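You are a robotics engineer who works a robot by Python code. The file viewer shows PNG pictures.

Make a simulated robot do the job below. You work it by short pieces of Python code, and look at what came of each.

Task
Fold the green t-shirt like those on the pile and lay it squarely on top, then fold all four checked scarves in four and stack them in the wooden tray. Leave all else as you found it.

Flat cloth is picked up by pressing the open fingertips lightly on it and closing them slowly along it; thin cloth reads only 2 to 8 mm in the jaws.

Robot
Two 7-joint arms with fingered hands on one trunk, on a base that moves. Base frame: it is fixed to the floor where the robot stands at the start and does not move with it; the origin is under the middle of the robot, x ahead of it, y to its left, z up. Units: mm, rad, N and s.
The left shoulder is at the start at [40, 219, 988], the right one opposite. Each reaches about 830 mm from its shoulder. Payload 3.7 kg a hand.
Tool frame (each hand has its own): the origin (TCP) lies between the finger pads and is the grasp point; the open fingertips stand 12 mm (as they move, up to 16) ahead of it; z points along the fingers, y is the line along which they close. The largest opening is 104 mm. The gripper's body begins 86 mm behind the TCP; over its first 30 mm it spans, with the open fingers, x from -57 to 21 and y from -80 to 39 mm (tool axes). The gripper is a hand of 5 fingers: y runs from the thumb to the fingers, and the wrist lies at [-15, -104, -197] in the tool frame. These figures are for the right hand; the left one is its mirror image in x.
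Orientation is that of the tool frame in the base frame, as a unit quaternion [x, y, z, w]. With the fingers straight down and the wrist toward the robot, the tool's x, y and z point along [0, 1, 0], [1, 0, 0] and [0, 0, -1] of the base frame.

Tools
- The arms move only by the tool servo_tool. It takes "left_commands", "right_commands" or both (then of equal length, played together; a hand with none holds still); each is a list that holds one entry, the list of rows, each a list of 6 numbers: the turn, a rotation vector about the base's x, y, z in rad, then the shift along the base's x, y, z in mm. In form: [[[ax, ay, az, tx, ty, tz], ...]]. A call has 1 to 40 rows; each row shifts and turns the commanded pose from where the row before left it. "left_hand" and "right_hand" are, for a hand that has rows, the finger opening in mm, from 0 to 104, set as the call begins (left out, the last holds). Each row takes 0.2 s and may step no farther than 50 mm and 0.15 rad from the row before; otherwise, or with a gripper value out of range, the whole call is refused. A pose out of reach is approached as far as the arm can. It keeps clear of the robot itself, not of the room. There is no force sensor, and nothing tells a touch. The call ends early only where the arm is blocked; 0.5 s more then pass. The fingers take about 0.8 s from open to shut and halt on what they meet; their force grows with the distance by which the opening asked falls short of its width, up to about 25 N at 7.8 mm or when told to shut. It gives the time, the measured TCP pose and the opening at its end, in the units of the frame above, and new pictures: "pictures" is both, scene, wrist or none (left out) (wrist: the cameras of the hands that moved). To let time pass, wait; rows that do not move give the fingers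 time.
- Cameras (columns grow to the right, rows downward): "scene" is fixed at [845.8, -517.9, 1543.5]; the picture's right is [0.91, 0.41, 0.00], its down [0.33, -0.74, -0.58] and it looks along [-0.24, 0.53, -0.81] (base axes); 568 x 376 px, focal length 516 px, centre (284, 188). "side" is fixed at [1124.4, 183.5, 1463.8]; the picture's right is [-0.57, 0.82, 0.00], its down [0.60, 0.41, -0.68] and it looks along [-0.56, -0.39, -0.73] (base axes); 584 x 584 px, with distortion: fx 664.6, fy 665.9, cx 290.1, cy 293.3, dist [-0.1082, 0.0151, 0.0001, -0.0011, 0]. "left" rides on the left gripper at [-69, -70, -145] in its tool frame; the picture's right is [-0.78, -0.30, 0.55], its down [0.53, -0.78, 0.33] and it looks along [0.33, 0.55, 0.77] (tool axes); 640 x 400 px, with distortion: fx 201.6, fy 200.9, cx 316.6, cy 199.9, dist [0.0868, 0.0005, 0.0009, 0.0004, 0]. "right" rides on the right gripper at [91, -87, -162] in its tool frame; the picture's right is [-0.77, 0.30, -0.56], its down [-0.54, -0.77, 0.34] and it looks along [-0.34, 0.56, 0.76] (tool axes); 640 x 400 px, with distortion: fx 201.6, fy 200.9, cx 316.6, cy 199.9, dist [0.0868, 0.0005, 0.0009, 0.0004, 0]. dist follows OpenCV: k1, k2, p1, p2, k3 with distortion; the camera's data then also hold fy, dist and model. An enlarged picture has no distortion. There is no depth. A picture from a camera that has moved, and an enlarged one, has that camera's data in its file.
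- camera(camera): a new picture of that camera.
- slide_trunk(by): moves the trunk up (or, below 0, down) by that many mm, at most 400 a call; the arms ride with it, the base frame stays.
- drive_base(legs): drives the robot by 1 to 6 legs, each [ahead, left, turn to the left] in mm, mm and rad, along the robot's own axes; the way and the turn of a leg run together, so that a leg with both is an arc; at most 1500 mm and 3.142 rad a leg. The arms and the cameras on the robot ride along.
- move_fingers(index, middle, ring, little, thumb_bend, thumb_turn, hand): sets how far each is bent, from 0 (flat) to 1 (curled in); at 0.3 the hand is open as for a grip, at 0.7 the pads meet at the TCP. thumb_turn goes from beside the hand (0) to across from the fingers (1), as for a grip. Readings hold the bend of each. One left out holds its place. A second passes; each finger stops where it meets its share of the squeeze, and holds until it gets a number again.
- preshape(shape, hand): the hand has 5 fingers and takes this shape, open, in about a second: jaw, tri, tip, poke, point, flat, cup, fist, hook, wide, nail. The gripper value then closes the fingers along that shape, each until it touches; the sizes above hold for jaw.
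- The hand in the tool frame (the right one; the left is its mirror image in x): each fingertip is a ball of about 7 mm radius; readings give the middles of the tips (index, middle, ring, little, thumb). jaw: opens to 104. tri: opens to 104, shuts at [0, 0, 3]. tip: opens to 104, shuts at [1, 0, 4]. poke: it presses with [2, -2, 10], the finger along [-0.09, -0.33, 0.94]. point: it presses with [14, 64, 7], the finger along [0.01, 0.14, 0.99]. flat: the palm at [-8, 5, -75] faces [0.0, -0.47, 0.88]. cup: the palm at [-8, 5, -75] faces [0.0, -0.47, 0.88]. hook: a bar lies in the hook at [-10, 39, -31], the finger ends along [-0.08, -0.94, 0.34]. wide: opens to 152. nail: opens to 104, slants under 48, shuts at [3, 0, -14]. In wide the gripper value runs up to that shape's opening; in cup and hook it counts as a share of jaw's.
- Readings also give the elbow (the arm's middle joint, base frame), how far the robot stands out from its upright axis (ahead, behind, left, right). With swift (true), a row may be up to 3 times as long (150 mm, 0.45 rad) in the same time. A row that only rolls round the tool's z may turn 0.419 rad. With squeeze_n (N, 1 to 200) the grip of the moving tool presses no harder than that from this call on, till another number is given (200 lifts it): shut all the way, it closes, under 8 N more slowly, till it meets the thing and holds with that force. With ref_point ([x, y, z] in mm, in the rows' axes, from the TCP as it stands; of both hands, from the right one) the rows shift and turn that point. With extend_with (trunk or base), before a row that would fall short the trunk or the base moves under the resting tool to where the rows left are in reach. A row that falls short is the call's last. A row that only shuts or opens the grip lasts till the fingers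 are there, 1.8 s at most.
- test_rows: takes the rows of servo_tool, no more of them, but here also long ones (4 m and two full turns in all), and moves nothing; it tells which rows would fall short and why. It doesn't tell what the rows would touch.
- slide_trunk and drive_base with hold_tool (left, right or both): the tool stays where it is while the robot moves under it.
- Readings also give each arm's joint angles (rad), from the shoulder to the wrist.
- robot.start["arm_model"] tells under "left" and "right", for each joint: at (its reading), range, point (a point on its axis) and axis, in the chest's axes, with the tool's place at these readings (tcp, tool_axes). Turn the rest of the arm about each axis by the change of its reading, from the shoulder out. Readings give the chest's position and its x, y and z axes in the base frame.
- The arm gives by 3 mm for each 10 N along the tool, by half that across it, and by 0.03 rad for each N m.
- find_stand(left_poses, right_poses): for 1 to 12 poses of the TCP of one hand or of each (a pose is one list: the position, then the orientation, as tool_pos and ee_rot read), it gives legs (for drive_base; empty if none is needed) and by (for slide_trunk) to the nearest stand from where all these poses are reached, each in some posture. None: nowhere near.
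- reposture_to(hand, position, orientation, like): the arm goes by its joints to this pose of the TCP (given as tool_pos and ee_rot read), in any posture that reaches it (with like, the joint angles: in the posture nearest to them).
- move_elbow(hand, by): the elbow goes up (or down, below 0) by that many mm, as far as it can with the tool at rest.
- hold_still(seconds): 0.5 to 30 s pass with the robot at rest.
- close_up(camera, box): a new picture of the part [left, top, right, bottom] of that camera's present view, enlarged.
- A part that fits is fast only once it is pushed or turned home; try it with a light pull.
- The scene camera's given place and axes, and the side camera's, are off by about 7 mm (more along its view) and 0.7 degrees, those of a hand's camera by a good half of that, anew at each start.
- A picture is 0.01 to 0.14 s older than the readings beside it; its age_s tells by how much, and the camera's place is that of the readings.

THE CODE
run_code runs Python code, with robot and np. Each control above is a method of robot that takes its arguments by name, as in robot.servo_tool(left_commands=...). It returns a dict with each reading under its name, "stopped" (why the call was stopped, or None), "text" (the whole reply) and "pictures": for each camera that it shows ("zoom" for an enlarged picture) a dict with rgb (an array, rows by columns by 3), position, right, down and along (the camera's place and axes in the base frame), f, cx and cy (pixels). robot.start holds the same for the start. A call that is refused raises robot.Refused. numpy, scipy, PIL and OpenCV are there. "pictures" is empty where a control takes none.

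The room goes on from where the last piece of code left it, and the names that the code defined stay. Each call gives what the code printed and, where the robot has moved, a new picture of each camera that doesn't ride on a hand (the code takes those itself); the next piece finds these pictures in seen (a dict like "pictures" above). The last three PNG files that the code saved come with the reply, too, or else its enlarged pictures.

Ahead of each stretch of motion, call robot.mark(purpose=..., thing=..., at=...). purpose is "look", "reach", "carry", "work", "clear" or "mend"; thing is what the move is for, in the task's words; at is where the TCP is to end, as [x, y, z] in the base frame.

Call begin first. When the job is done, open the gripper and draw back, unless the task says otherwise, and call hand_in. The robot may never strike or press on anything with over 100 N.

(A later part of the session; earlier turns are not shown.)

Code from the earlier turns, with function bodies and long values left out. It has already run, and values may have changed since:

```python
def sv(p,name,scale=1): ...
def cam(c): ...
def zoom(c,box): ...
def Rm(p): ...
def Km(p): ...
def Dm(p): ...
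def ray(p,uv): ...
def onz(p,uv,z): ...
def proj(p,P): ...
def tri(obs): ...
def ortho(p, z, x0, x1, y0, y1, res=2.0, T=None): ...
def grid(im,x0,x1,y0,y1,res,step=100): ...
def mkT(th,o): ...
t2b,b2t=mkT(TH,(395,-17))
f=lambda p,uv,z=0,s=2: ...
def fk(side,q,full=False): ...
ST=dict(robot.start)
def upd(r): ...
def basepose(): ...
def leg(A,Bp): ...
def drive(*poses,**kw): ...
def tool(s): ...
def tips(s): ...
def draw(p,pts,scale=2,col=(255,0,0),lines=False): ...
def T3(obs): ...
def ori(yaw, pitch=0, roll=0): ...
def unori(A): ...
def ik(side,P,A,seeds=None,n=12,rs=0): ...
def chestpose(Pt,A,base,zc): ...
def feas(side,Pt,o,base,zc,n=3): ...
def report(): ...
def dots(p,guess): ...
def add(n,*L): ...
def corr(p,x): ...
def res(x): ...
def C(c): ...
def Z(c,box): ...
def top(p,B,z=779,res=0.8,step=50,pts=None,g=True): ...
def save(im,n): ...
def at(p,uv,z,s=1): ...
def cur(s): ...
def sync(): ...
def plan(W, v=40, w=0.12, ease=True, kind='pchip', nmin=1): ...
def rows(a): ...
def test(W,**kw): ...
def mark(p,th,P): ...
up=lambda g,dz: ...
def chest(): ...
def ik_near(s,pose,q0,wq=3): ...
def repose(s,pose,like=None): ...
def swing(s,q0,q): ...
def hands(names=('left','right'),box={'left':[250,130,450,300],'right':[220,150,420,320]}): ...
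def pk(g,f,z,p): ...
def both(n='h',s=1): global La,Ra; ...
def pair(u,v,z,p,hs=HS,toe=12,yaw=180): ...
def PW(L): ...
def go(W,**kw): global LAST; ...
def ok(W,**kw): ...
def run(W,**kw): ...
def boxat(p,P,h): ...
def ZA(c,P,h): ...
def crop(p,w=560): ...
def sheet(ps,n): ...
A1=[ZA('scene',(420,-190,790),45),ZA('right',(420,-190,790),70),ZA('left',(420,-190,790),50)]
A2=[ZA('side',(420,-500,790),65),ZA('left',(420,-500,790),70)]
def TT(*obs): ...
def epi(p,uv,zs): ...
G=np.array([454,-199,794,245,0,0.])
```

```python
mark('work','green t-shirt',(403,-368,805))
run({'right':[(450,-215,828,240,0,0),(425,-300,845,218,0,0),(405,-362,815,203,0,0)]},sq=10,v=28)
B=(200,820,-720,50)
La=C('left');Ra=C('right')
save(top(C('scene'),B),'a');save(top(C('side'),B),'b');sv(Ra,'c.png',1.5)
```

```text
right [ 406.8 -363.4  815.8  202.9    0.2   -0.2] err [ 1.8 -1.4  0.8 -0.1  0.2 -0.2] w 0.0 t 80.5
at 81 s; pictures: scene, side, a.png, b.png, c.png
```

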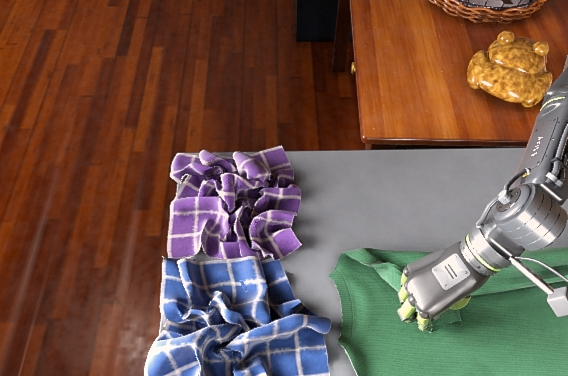

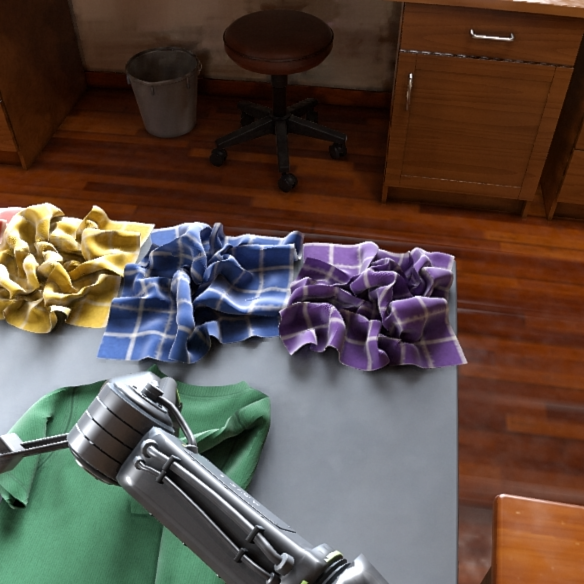

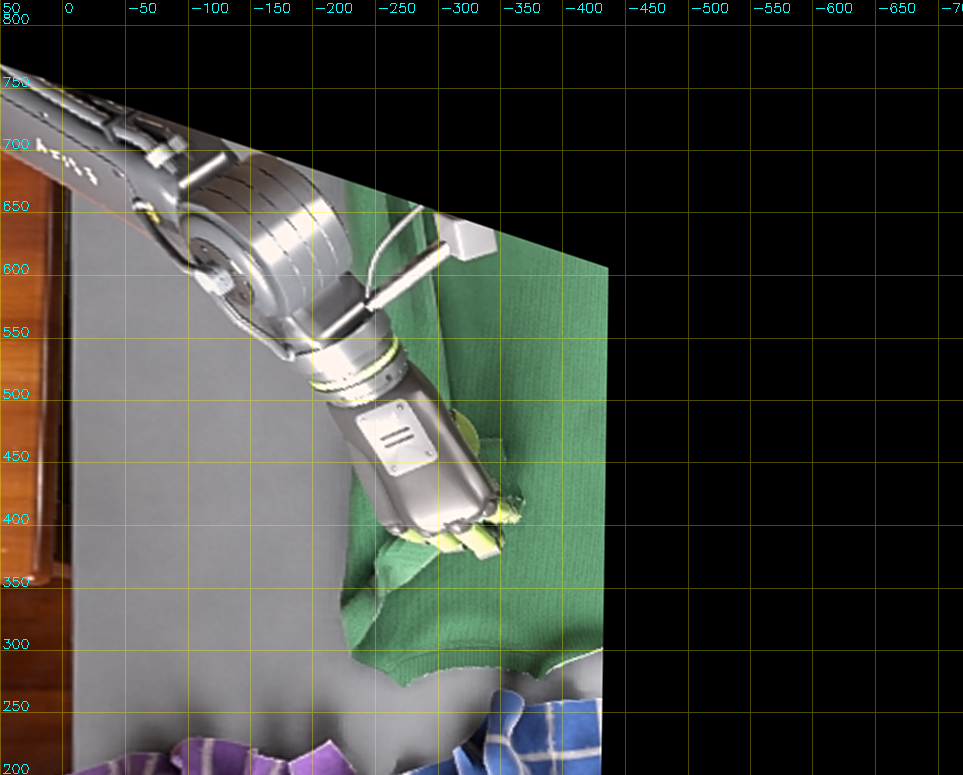

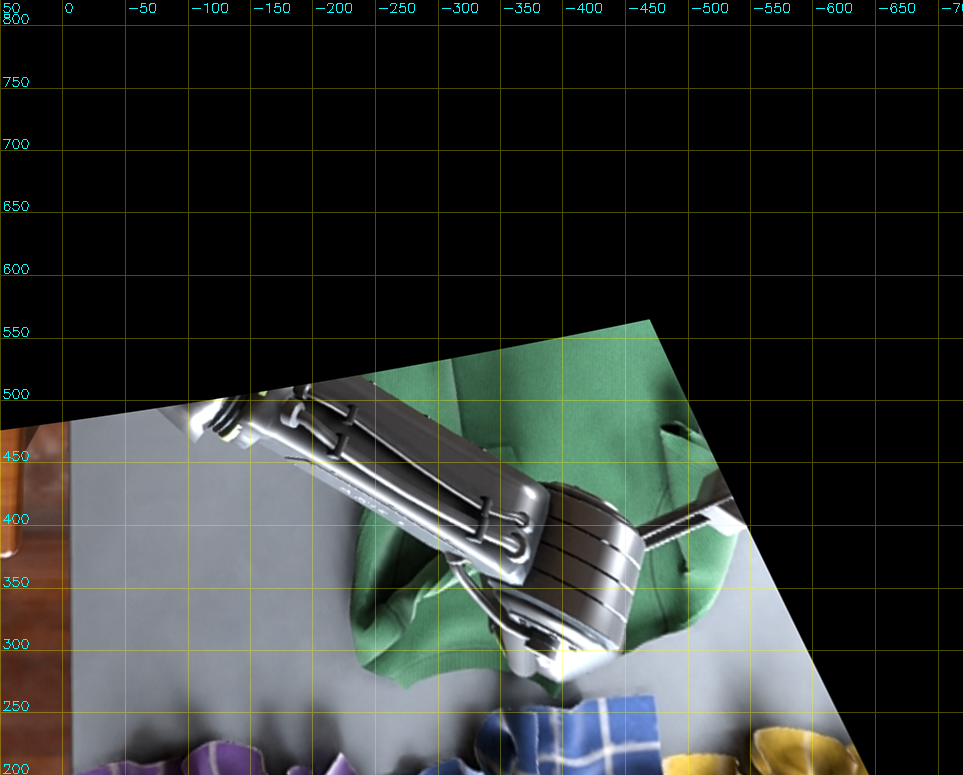

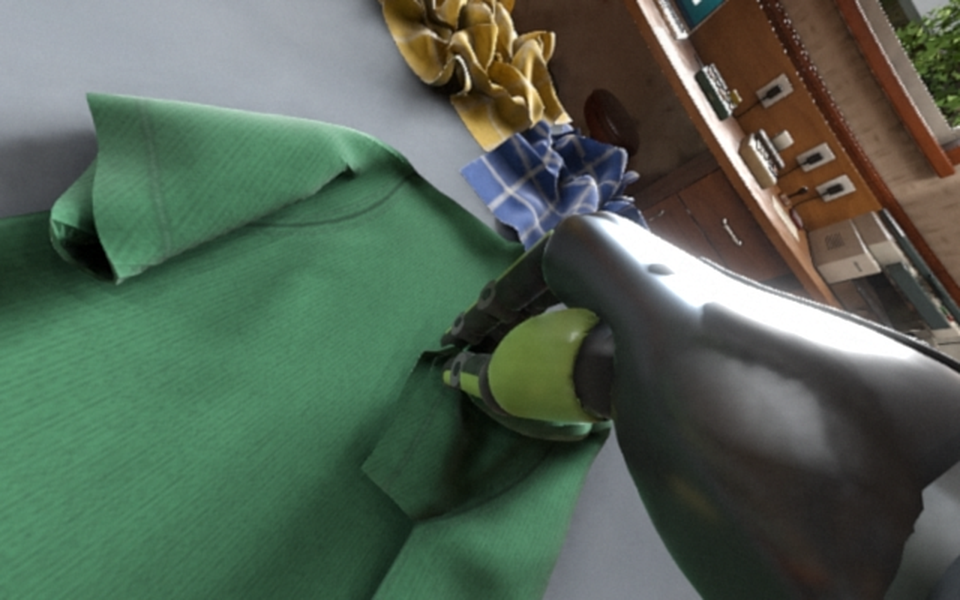

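```python
run({'right':[(397,-364,798,203,-8,0)]},v=12)
mark('clear','green t-shirt',(600,-220,900))
run({'right':[(396,-365,801,203,-8,0)]},grip=40,hold=1)
run({'right':[(398,-362,840,205,-5,0),(620,-230,900,225,0,0)]},v=42)
La=C('left');Ra=C('right')
save(top(C('scene'),B),'a');save(top(C('side'),B),'b');save(top(Ra,B),'c')
```

```text
right [ 399.1 -365.3  799.3  202.9   -7.9   -0.1] err [ 2.1 -1.3  1.3 -0.1  0.1 -0.1] w 0.0 t 81.6
right [ 398.1 -366.5  801.9  202.9   -7.9   -0.1] err [ 2.1 -1.5  0.9 -0.1  0.1 -0.1] w 34.9 t 83.1
right [ 622.2 -230.9  901.6  224.8    0.4   -0.1] err [ 2.2 -0.9  1.6 -0.2  0.4 -0.1] w 41.2 t 85.6
at 86 s; pictures: scene, side, a.png, b.png, c.png
```

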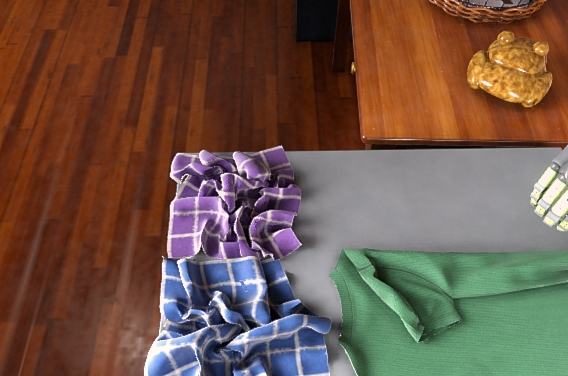

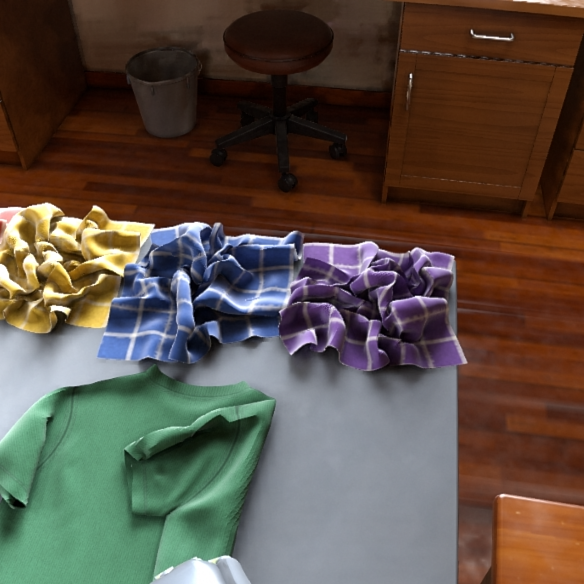

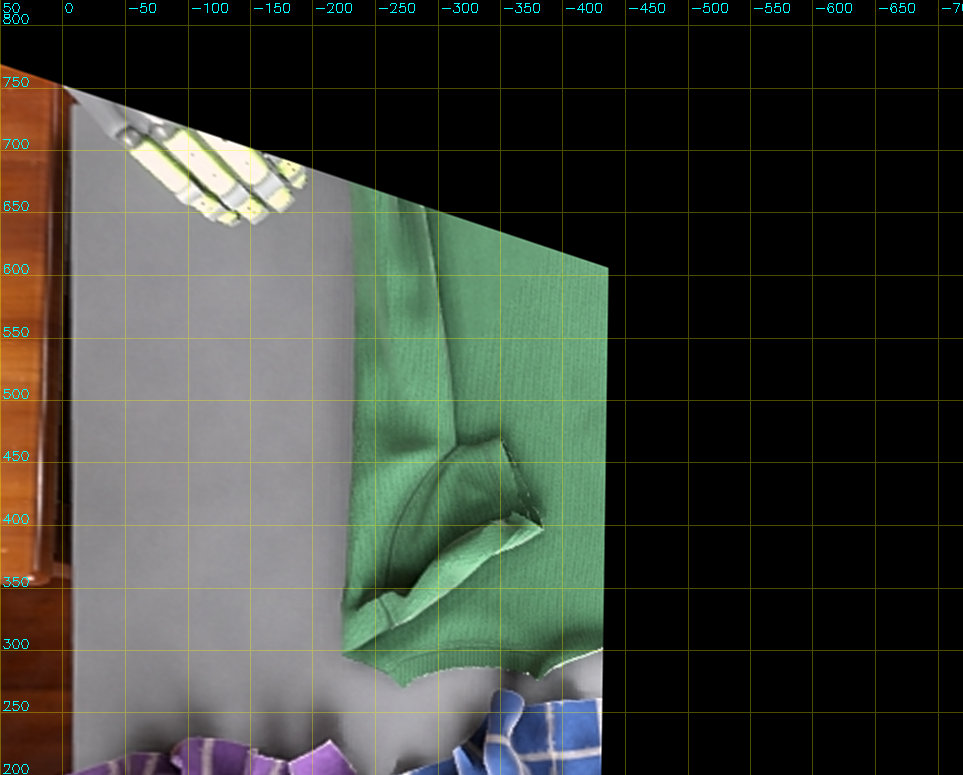

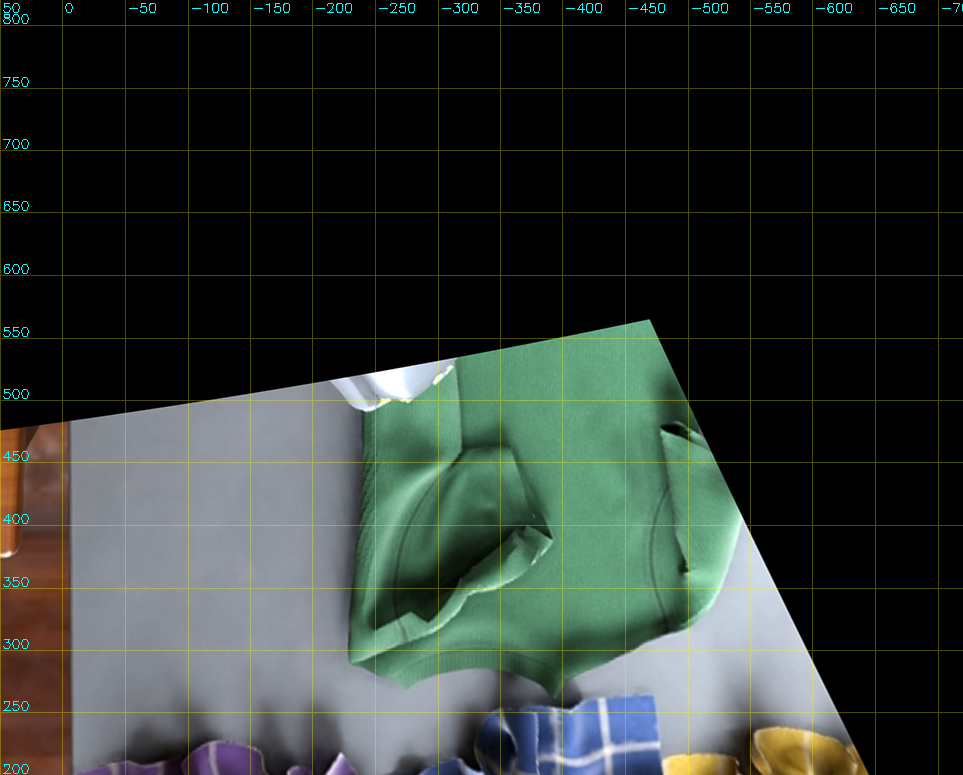

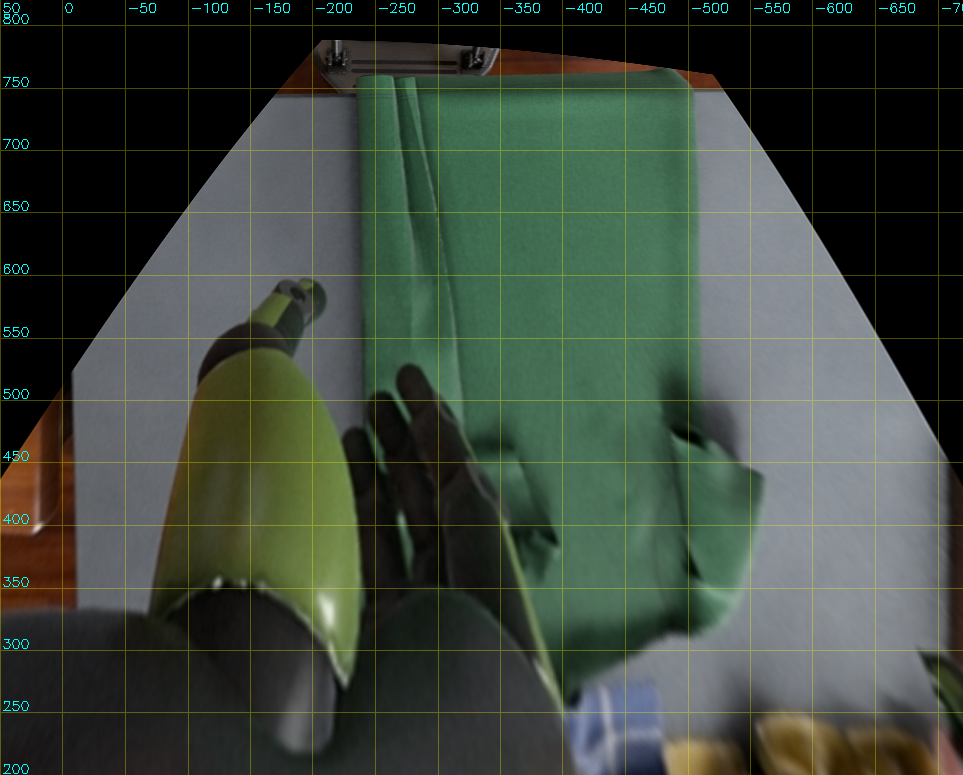

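```python
A1=[ZA('right',(710,-270,785),75),ZA('left',(660,-290,785),75)]
sheet(A1,'a')
A2=[ZA('scene',(370,-300,790),60),ZA('side',(370,-300,790),85)]
sheet(A2,'b')
La=C('left');sv(La,'c.png',1.5)
```

```text
a offsets [  0 640]
b offsets [  0 568]
at 86 s; pictures: a.png, b.png, c.png
```

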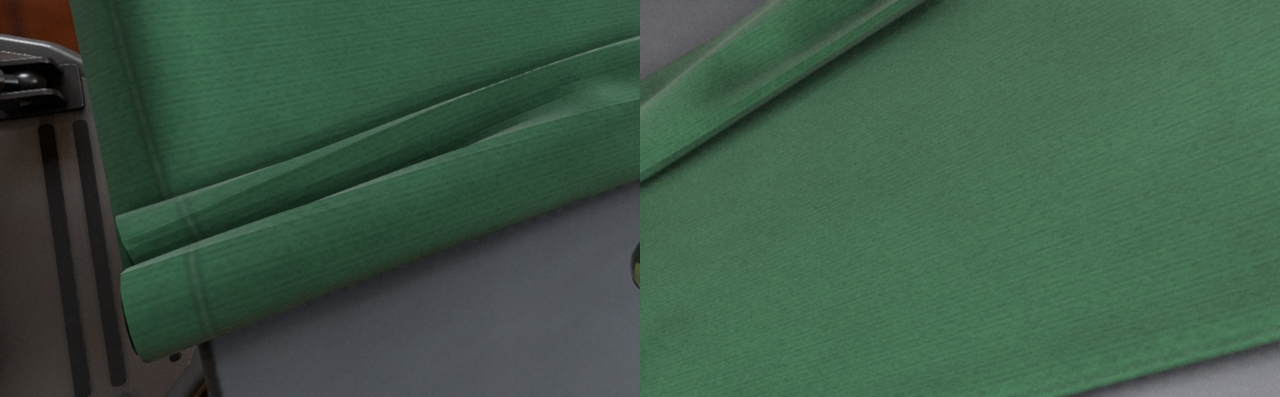

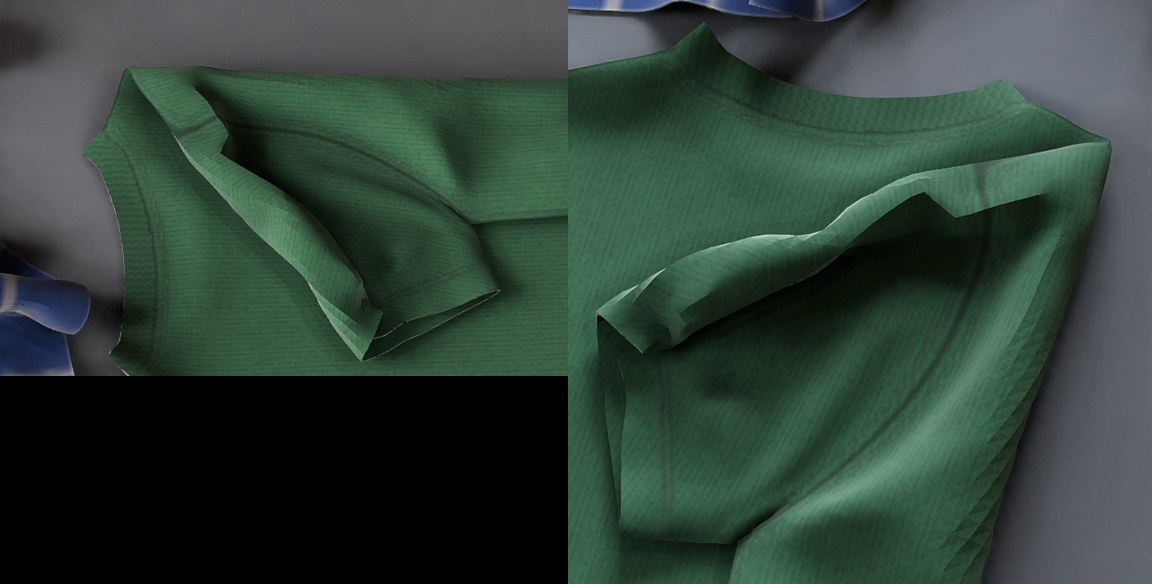

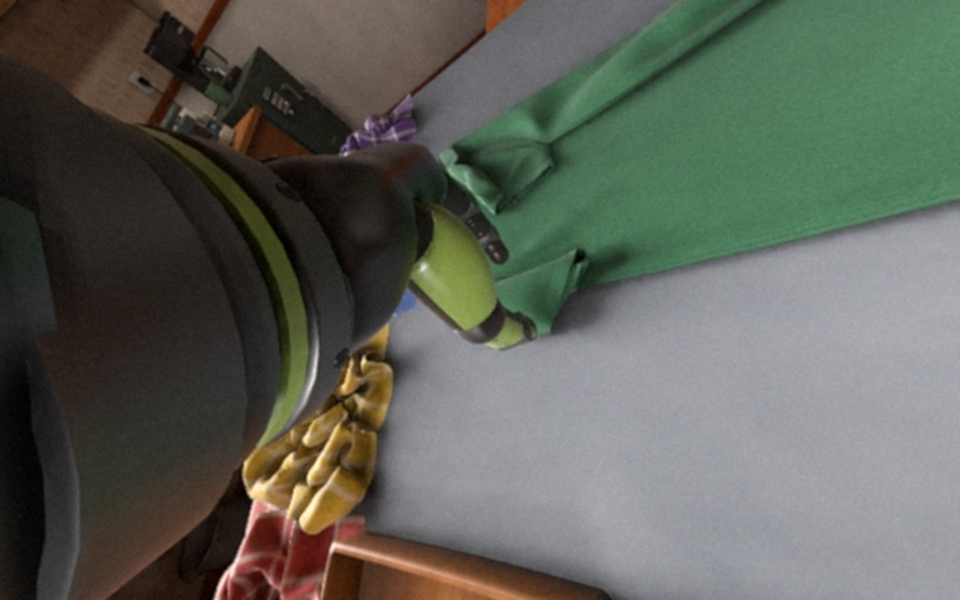

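```python
ZOFF={'left':2.0,'right':-1.0}
def tipat(s,u,v,zb,yaw,pitch,w,roll=0,thumb=False):
    # TCP pose that puts the index/middle pair (or the thumb) tip bottom at height zb
    A=ori(yaw,pitch,roll);t=np.array([0,-(w/2+7.5),3]) if thumb else np.array([(2.5 if s=='left' else -2.5),w/2+7.5,4])
    d=b2t(t2b([0,0,0])+A@t);return np.array([u-d[0],v-d[1],zb+7+ZOFF[s]-d[2],yaw,pitch,roll])
mark('work','green t-shirt',tipat('right',722,-312,787,255,-15,60))
a=lambda v,z,u=722:tipat('right',u,v,z,255,-15,60)
run({'right':[a(-264,830),a(-266,792)]},grip=60,v=35)
run({'right':[a(-276,787),a(-312,787),a(-318,812),(640,-270,880,235,-10,0)]},v=14)
Ra=C('right');save(top(Ra,B),'a');sheet([ZA('right',(710,-270,785),85)],'b')
```

```text
right [ 735.4 -233.7  812.9  255.   -14.6    0. ] err [ 1.8 -1.1  1.3 -0.   0.4  0. ] w 59.2 t 87.6
right [ 642.4 -271.4  881.5  234.9   -9.9    0.1] err [ 2.4 -1.4  1.5 -0.1  0.1  0.1] w 59.2 t 91.1
b offsets [0]
at 91 s; pictures: scene, side, a.png, b.png
```

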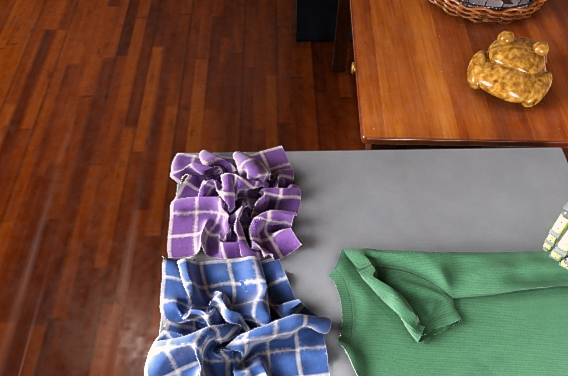

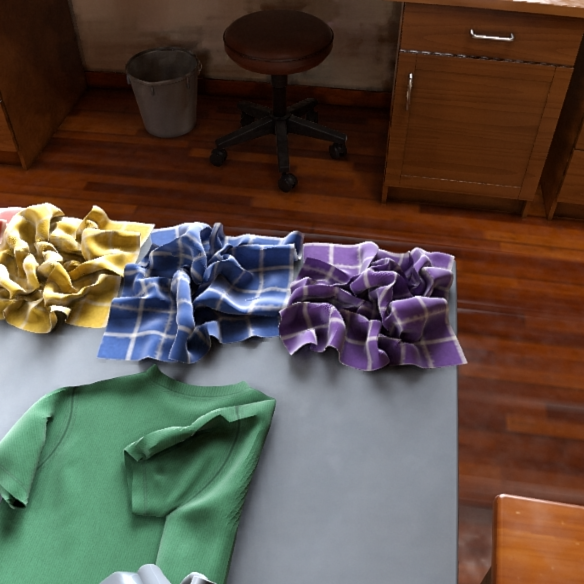

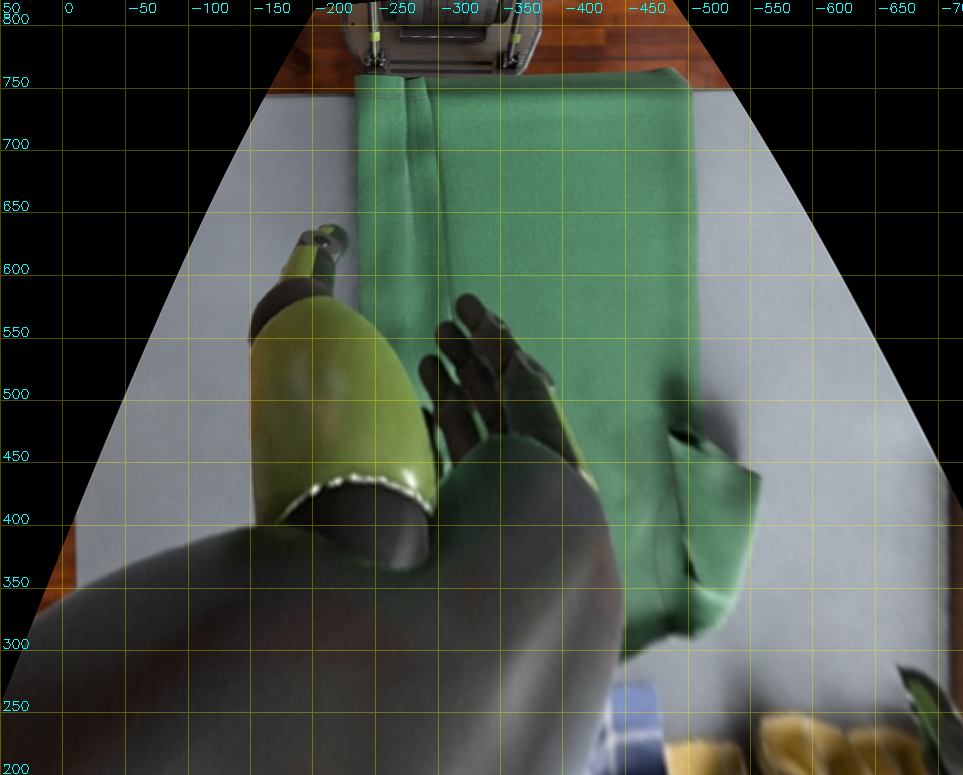

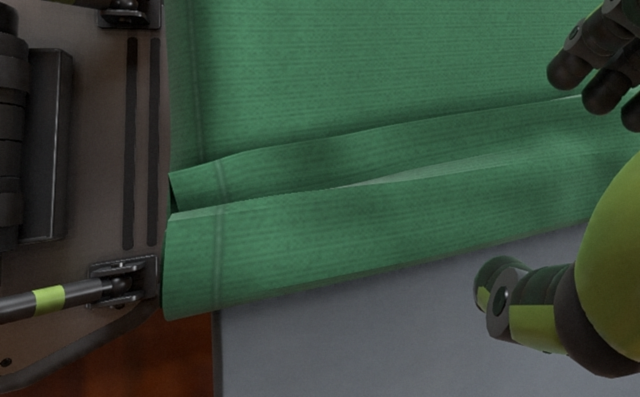

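```python
print(TT((A2[0],(222,152)),(A2[1],(925-568,192))),TT((A2[0],(382,311)),(A2[1],(641-568,352))),TT((A2[0],(474,224)),(A2[1],(737-568,541))))
a=lambda t,z:tipat('right',360+0.85*t,-322+0.53*t,z,212,-12,60)
mark('work','green t-shirt',a(-28,789))
run({'right':[a(55,835),a(42,793)]},v=40)
run({'right':[a(30,790),a(-26,789),a(-32,820),(430,-190,880,200,0,0)]},v=18)
save(top(C('scene'),B),'a');save(top(C('side'),B),'b')
```

```text
(array([ 338.1, -285.6,  803.5]), [0.6, 0.6]) (array([ 407.6, -366.1,  793.5]), [0.3, 0.3]) (array([ 463.1, -318. ,  785.3]), [0.7, 0.7])
right [ 429.6 -284.4  811.4  212.   -11.8   -0. ] err [ 2.2 -1.5  0.7 -0.   0.2 -0. ] w 59.2 t 93.2
right [ 432.8 -191.3  880.7  200.    -0.1   -0.1] err [ 2.8 -1.3  0.7  0.  -0.1 -0.1] w 59.2 t 96.8
at 97 s; pictures: scene, side, a.png, b.png
```

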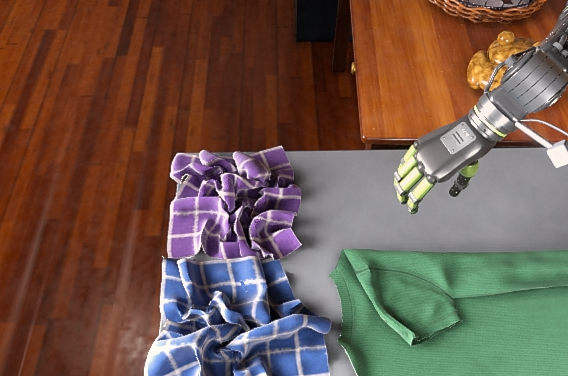

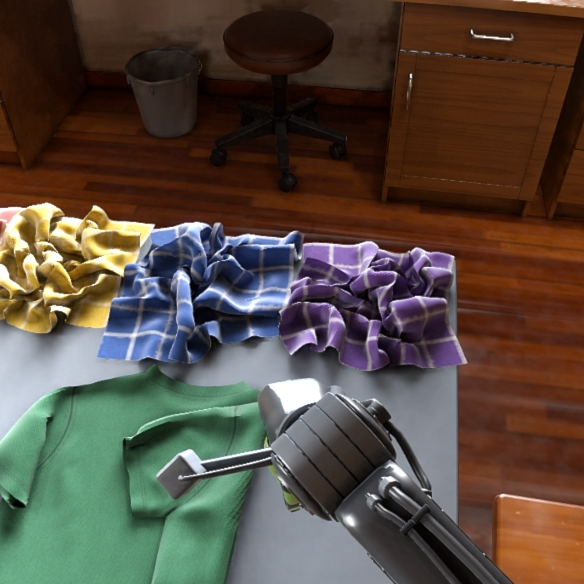

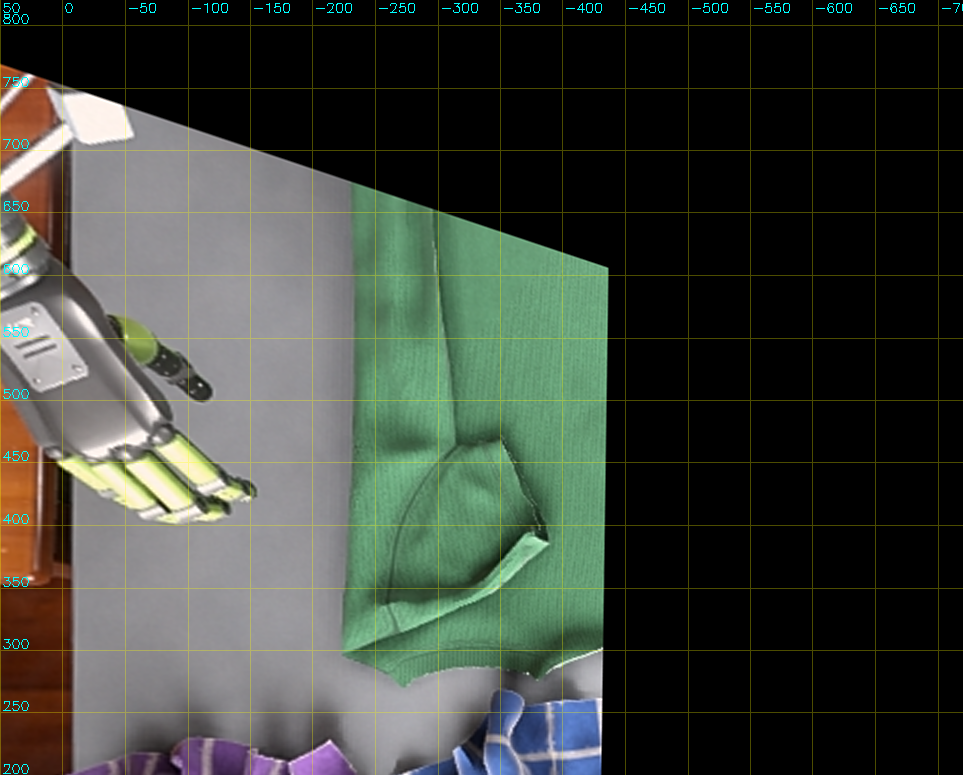

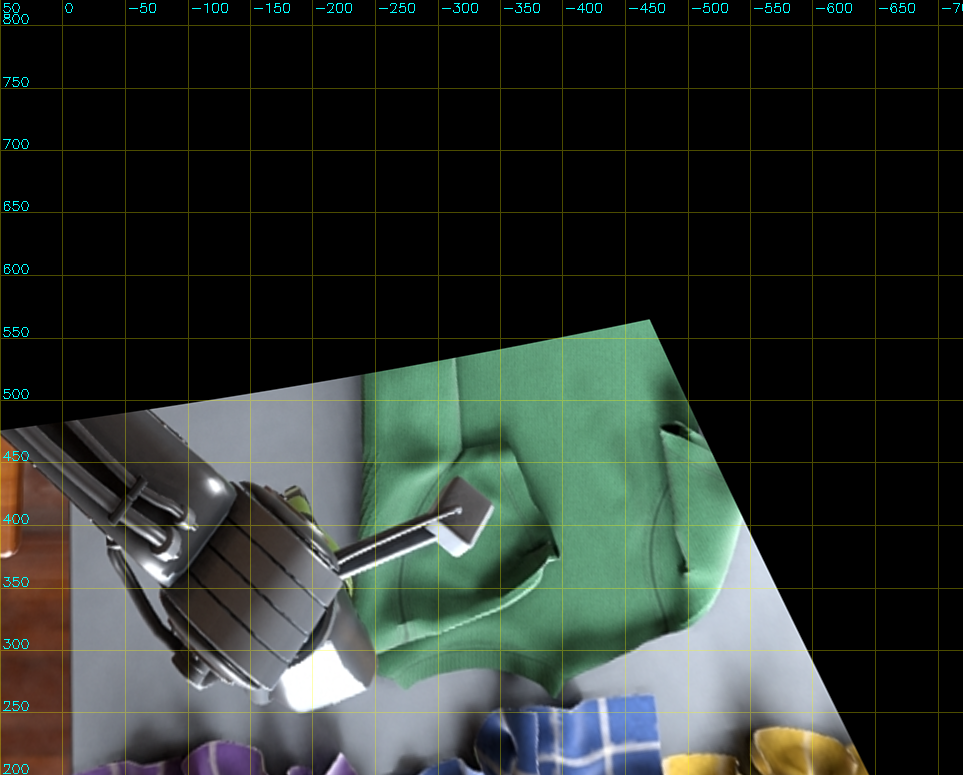

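```python
G=np.array([455,-485,796,108,0,0.])
mark('reach','green t-shirt',G)
run({'left':[up(G,40)+[0,-4,0,0,0,0],G]},grip=36,v=30)
run({'left':[G]},grip=0,sq=7,hold=4)
print(ST['left_fingertips'])
sheet([ZA('side',(440,-480,790),65),ZA('left',G[:3],70),ZA('right',G[:3],50)],'a')
```

```text
left [ 456.9 -486.   796.5  108.1    0.1   -0. ] err [ 1.9 -1.   0.5  0.1  0.1 -0. ] w 37.8 t 98.1
left [ 457.  -486.   796.9  108.1    0.1   -0. ] err [ 2.  -1.   0.9  0.1  0.1 -0. ] w 0.2 t 99.8
[[-6.2, 6.1, 3.9], [10.6, 4.6, 3.1], [27.3, -0.7, 0.8], [43.3, 2.0, -12.7], [0.3, -11.2, 3.3]]
a offsets [   0  584 1224]
at 100 s; pictures: scene, side, a.png
```

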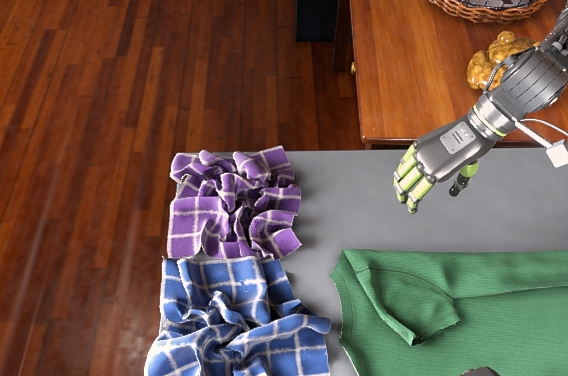

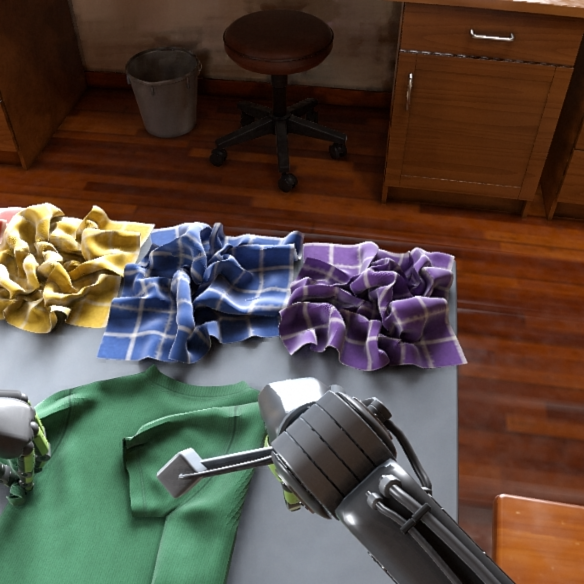

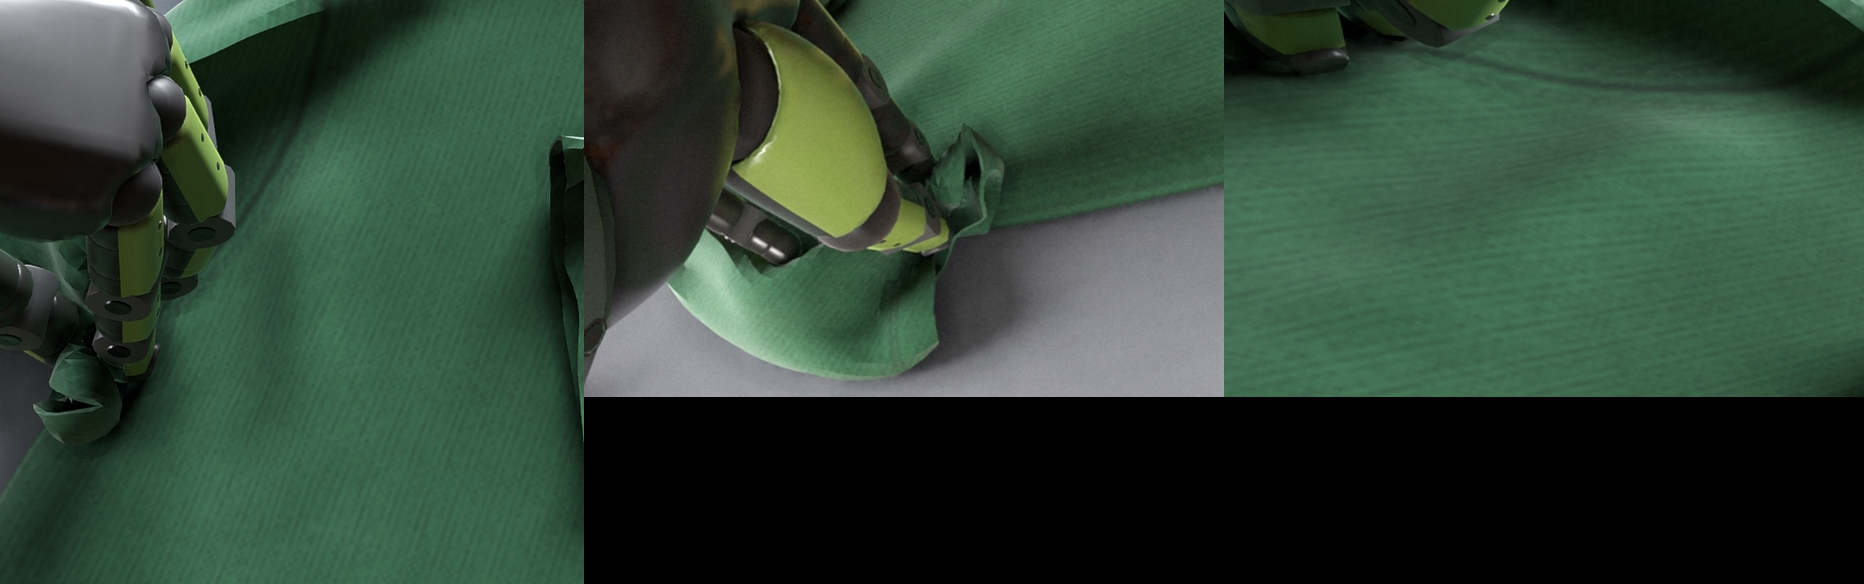

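```python
mark('work','green t-shirt',(392,-318,815))
run({'left':[(450,-482,835,112,0,0),(432,-452,878,128,0,0)],'right':[(450,-160,890,208,0,0),(470,-125,900,215,0,0)]},sq=10,v=26)
sheet([ZA('side',(430,-460,820),110),ZA('left',(440,-460,830),120)],'a');sv(C('right'),'b.png',1.5)
```

```text
left [ 434.2 -452.7  878.4  128.1    0.3   -0. ] err [ 2.2 -0.7  0.4  0.1  0.3 -0. ] w 0.0 t 102.5
right [ 471.4 -126.2  900.9  214.8    0.2    0.1] err [ 1.4 -1.2  0.9 -0.2  0.2  0.1] w 59.2 t 102.5
a offsets [  0 584]
at 102 s; pictures: scene, side, a.png, b.png
```

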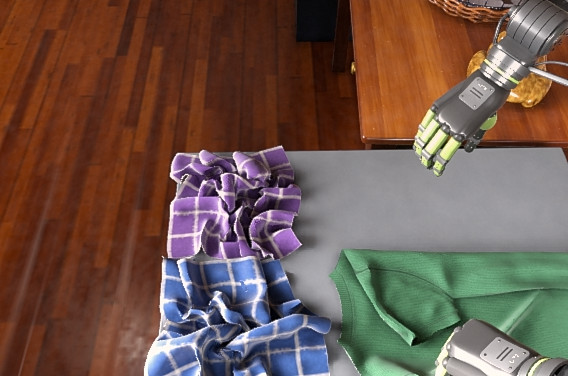

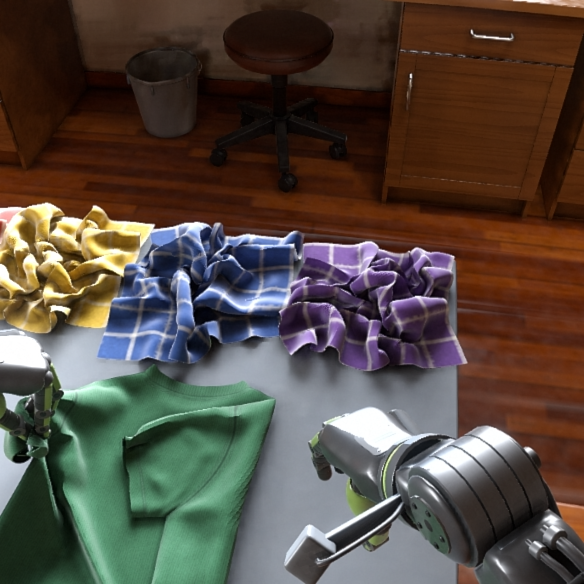

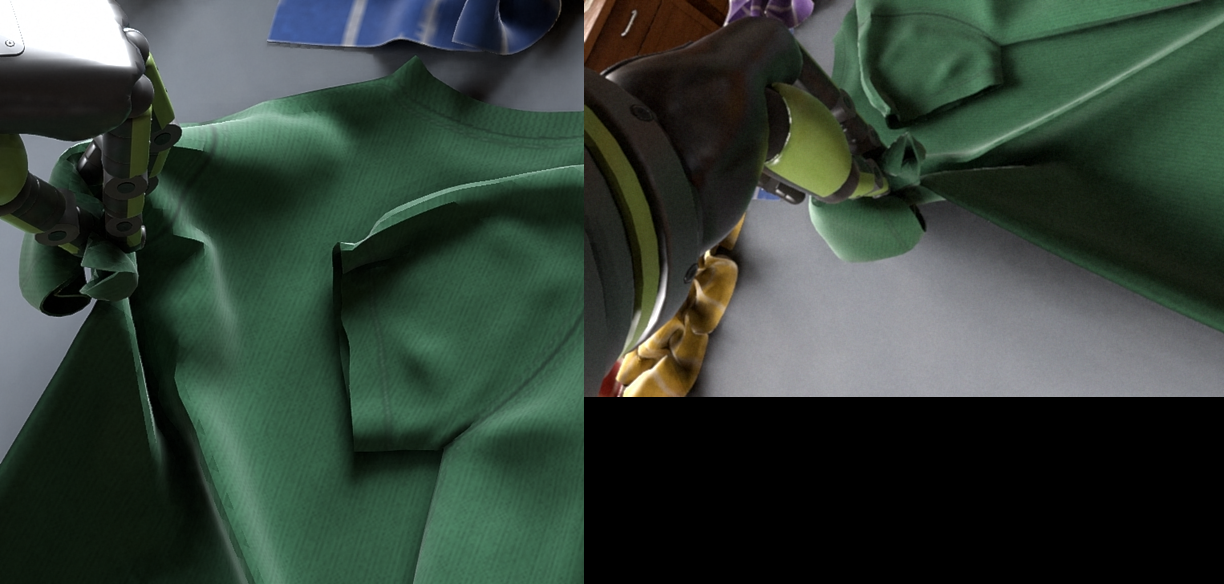

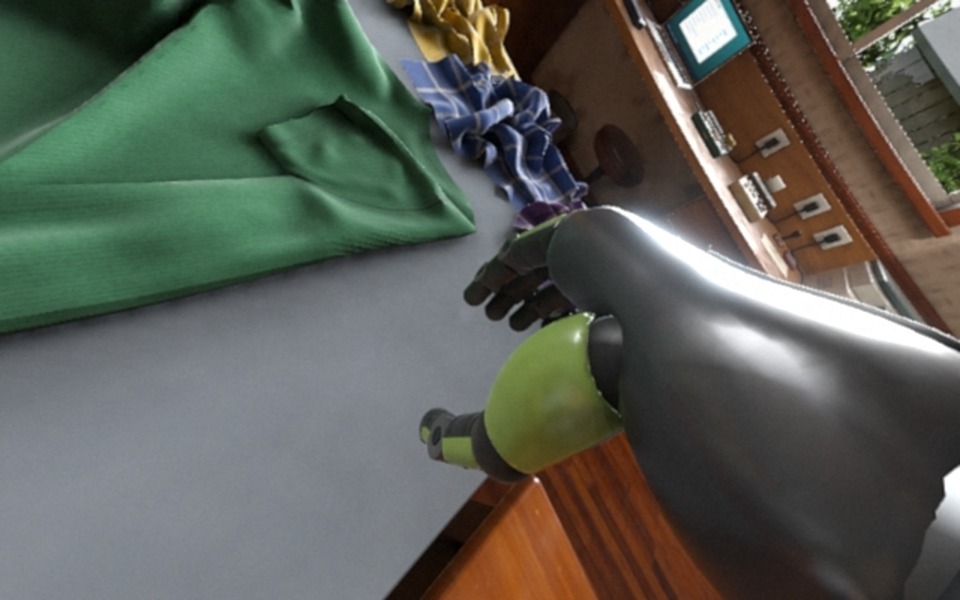

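```python
mark('mend','green t-shirt',(457,-490,800))
run({'left':[(450,-484,835,112,0,0),(457,-490,799,108,0,0)]},v=26)
run({'left':[(457,-490,802,108,0,0)]},grip=40,hold=1)
run({'left':[(457,-495,835,108,0,0),(462,-560,870,115,0,0)]},v=35)
La=C('left')
A2=[ZA('side',(420,-470,790),100),ZA('left',(430,-490,790),95)];sheet(A2,'a');save(top(La,B),'b')
```

```text
left [ 459.3 -490.7  799.1  108.1    0.2   -0.2] err [ 2.3 -0.7  0.1  0.1  0.2 -0.2] w 0.0 t 103.9
left [ 459.6 -490.7  802.6  108.1    0.    -0.3] err [ 2.6 -0.7  0.6  0.1  0.  -0.3] w 31.3 t 104.8
left [ 464.3 -560.5  869.7  114.9    0.1   -0. ] err [ 2.3 -0.5 -0.3 -0.1  0.1 -0. ] w 40.1 t 106.4
a offsets [  0 584]
at 106 s; pictures: scene, side, a.png, b.png
```

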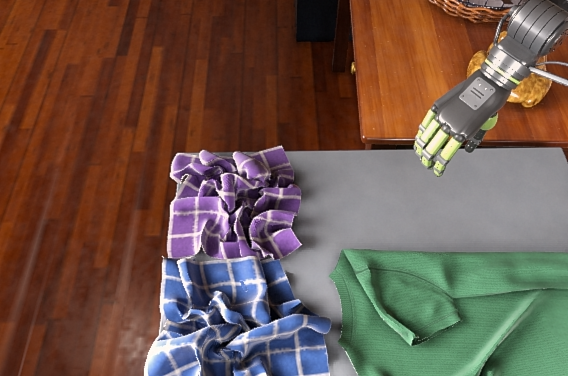

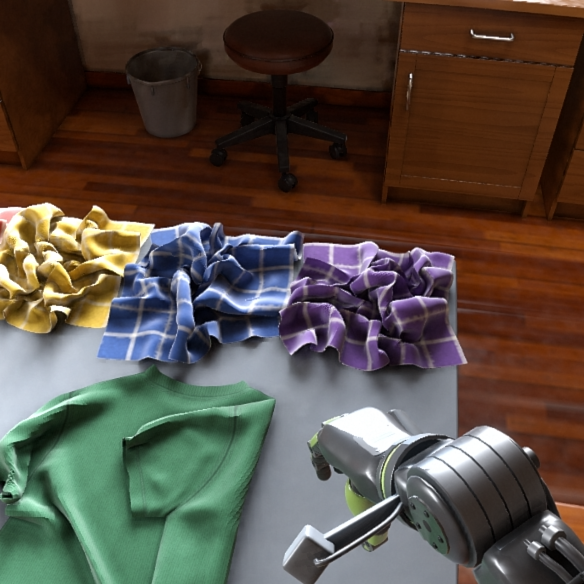

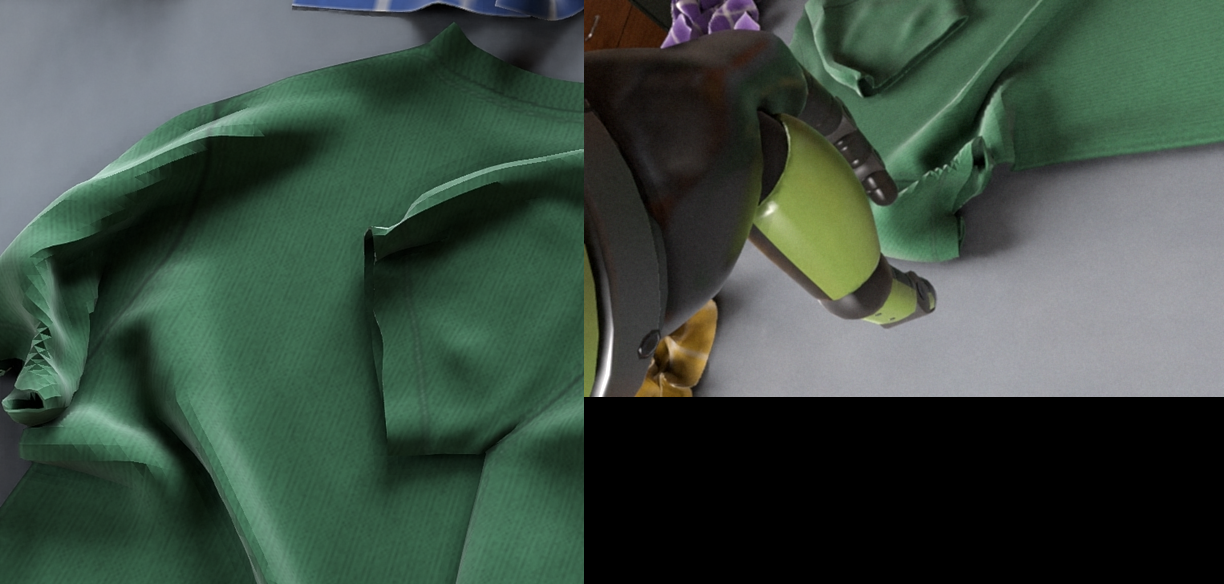

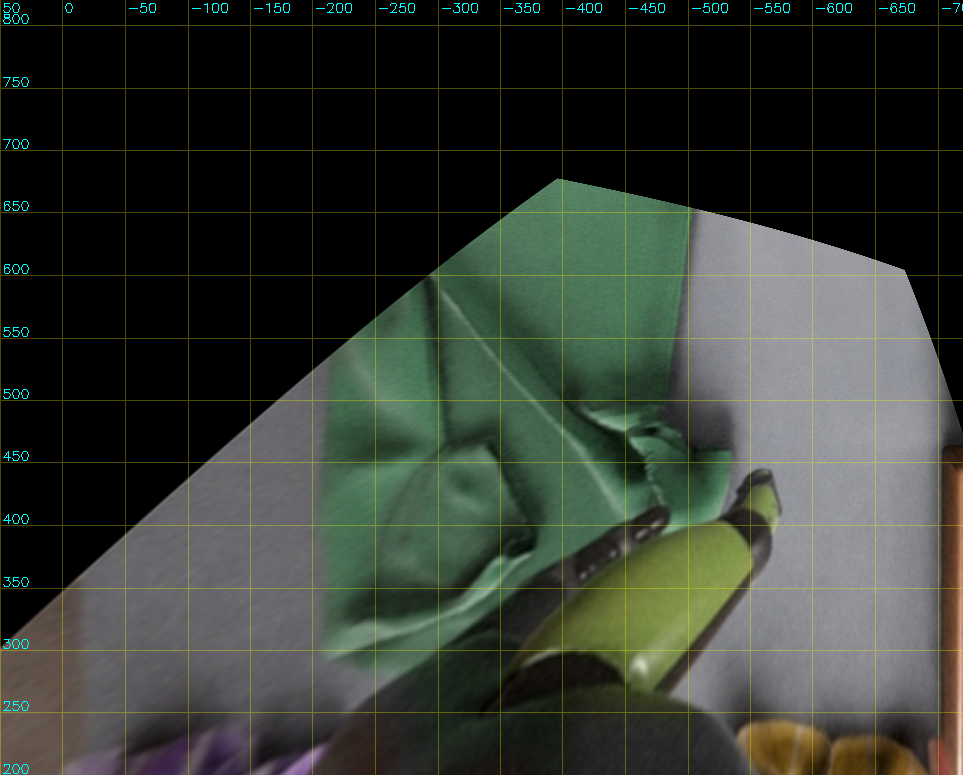

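```python
A2=[ZA('side',(465,-480,800),50),ZA('left',(460,-490,795),42),ZA('right',(460,-490,795),45)];sheet(A2,'a')
for p in A2: print(b2t(p['position']))
```

```text
a offsets [   0  584 1224]
[ 744.6 -131.2 1464. ]
[ 547.1 -632.4 1015.4]
[ 565.2 -144.7 1038.5]
at 106 s; pictures: a.png
```

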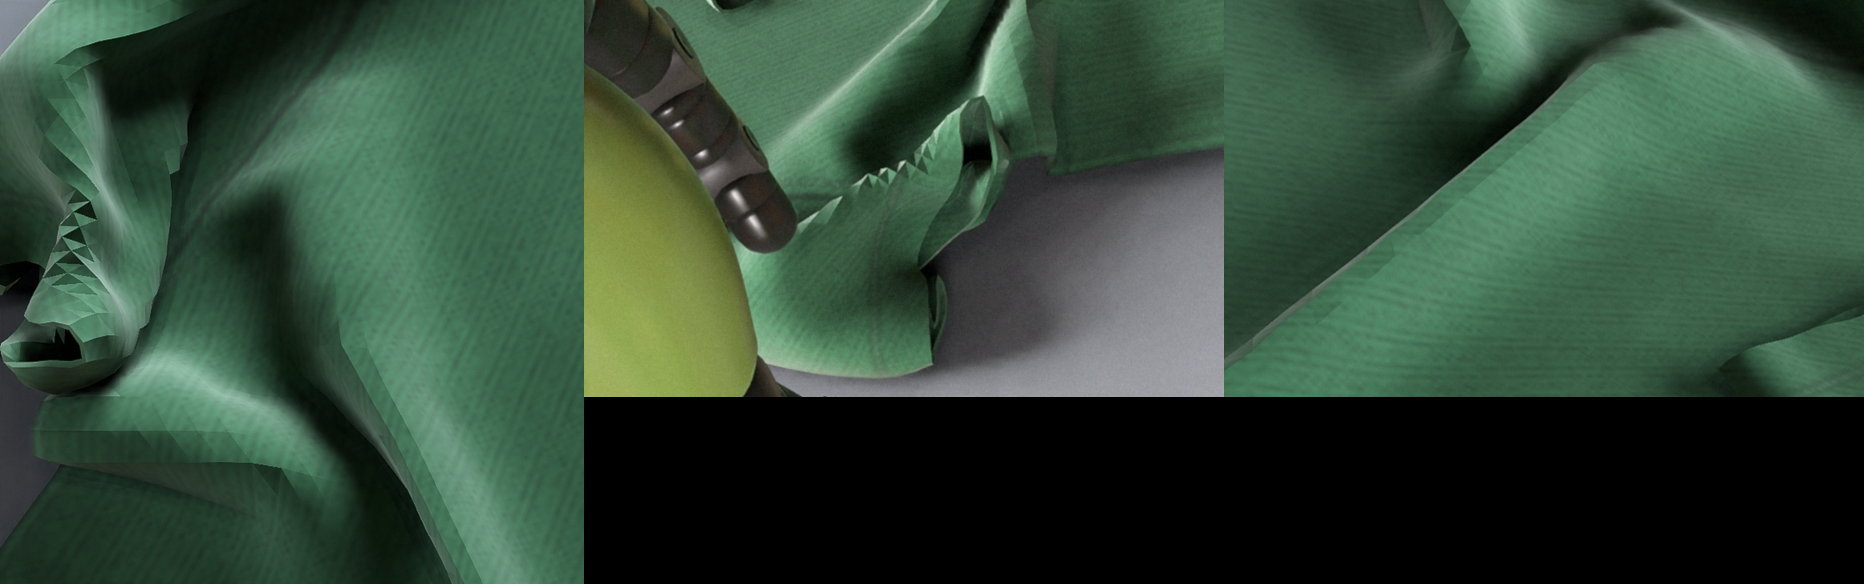

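```python
s_,l_=A2[0],A2[1]
for a,b in[((75,200),(862,182)),((70,255),(900,165)),((45,325),(962,105)),((50,365),(985,150)),((36,452),(1053,150)),((60,466),(1053,172)),((10,275),(935,280))]:
    print(TT((s_,a),(l_,(b[0]-584,b[1]))))
print('outer roll',epi(l_,(932-584,363),(785,795,805)),epi(l_,(780-584,368),(785,795,805)))
print('cuff notch',epi(l_,(920-584,268),(785,795,805)))
```

```text
(array([ 455. , -494.1,  813.7]), [0.3, 0.3])
(array([ 465.1, -490.7,  811.8]), [0.0, 0.0])
(array([ 483.8, -484.1,  820.2]), [0.8, 0.8])
(array([ 484.6, -488. ,  804.5]), [0.5, 0.5])
(array([ 498.8, -487.3,  795.7]), [1.0, 1.0])
(array([ 496.4, -487. ,  785. ]), [0.7, 0.7])
(array([ 463.2, -513.3,  788.4]), [2.0, 2.0])
outer roll [[463.0, -536.0, 785.0], [466.0, -540.0, 795.0], [470.0, -545.0, 805.0]] [[416.0, -531.0, 785.0], [422.0, -535.0, 795.0], [428.0, -539.0, 805.0]]
cuff notch [[460.0, -507.0, 785.0], [464.0, -513.0, 795.0], [467.0, -518.0, 805.0]]
at 106 s; pictures: none, as the robot has not moved
```

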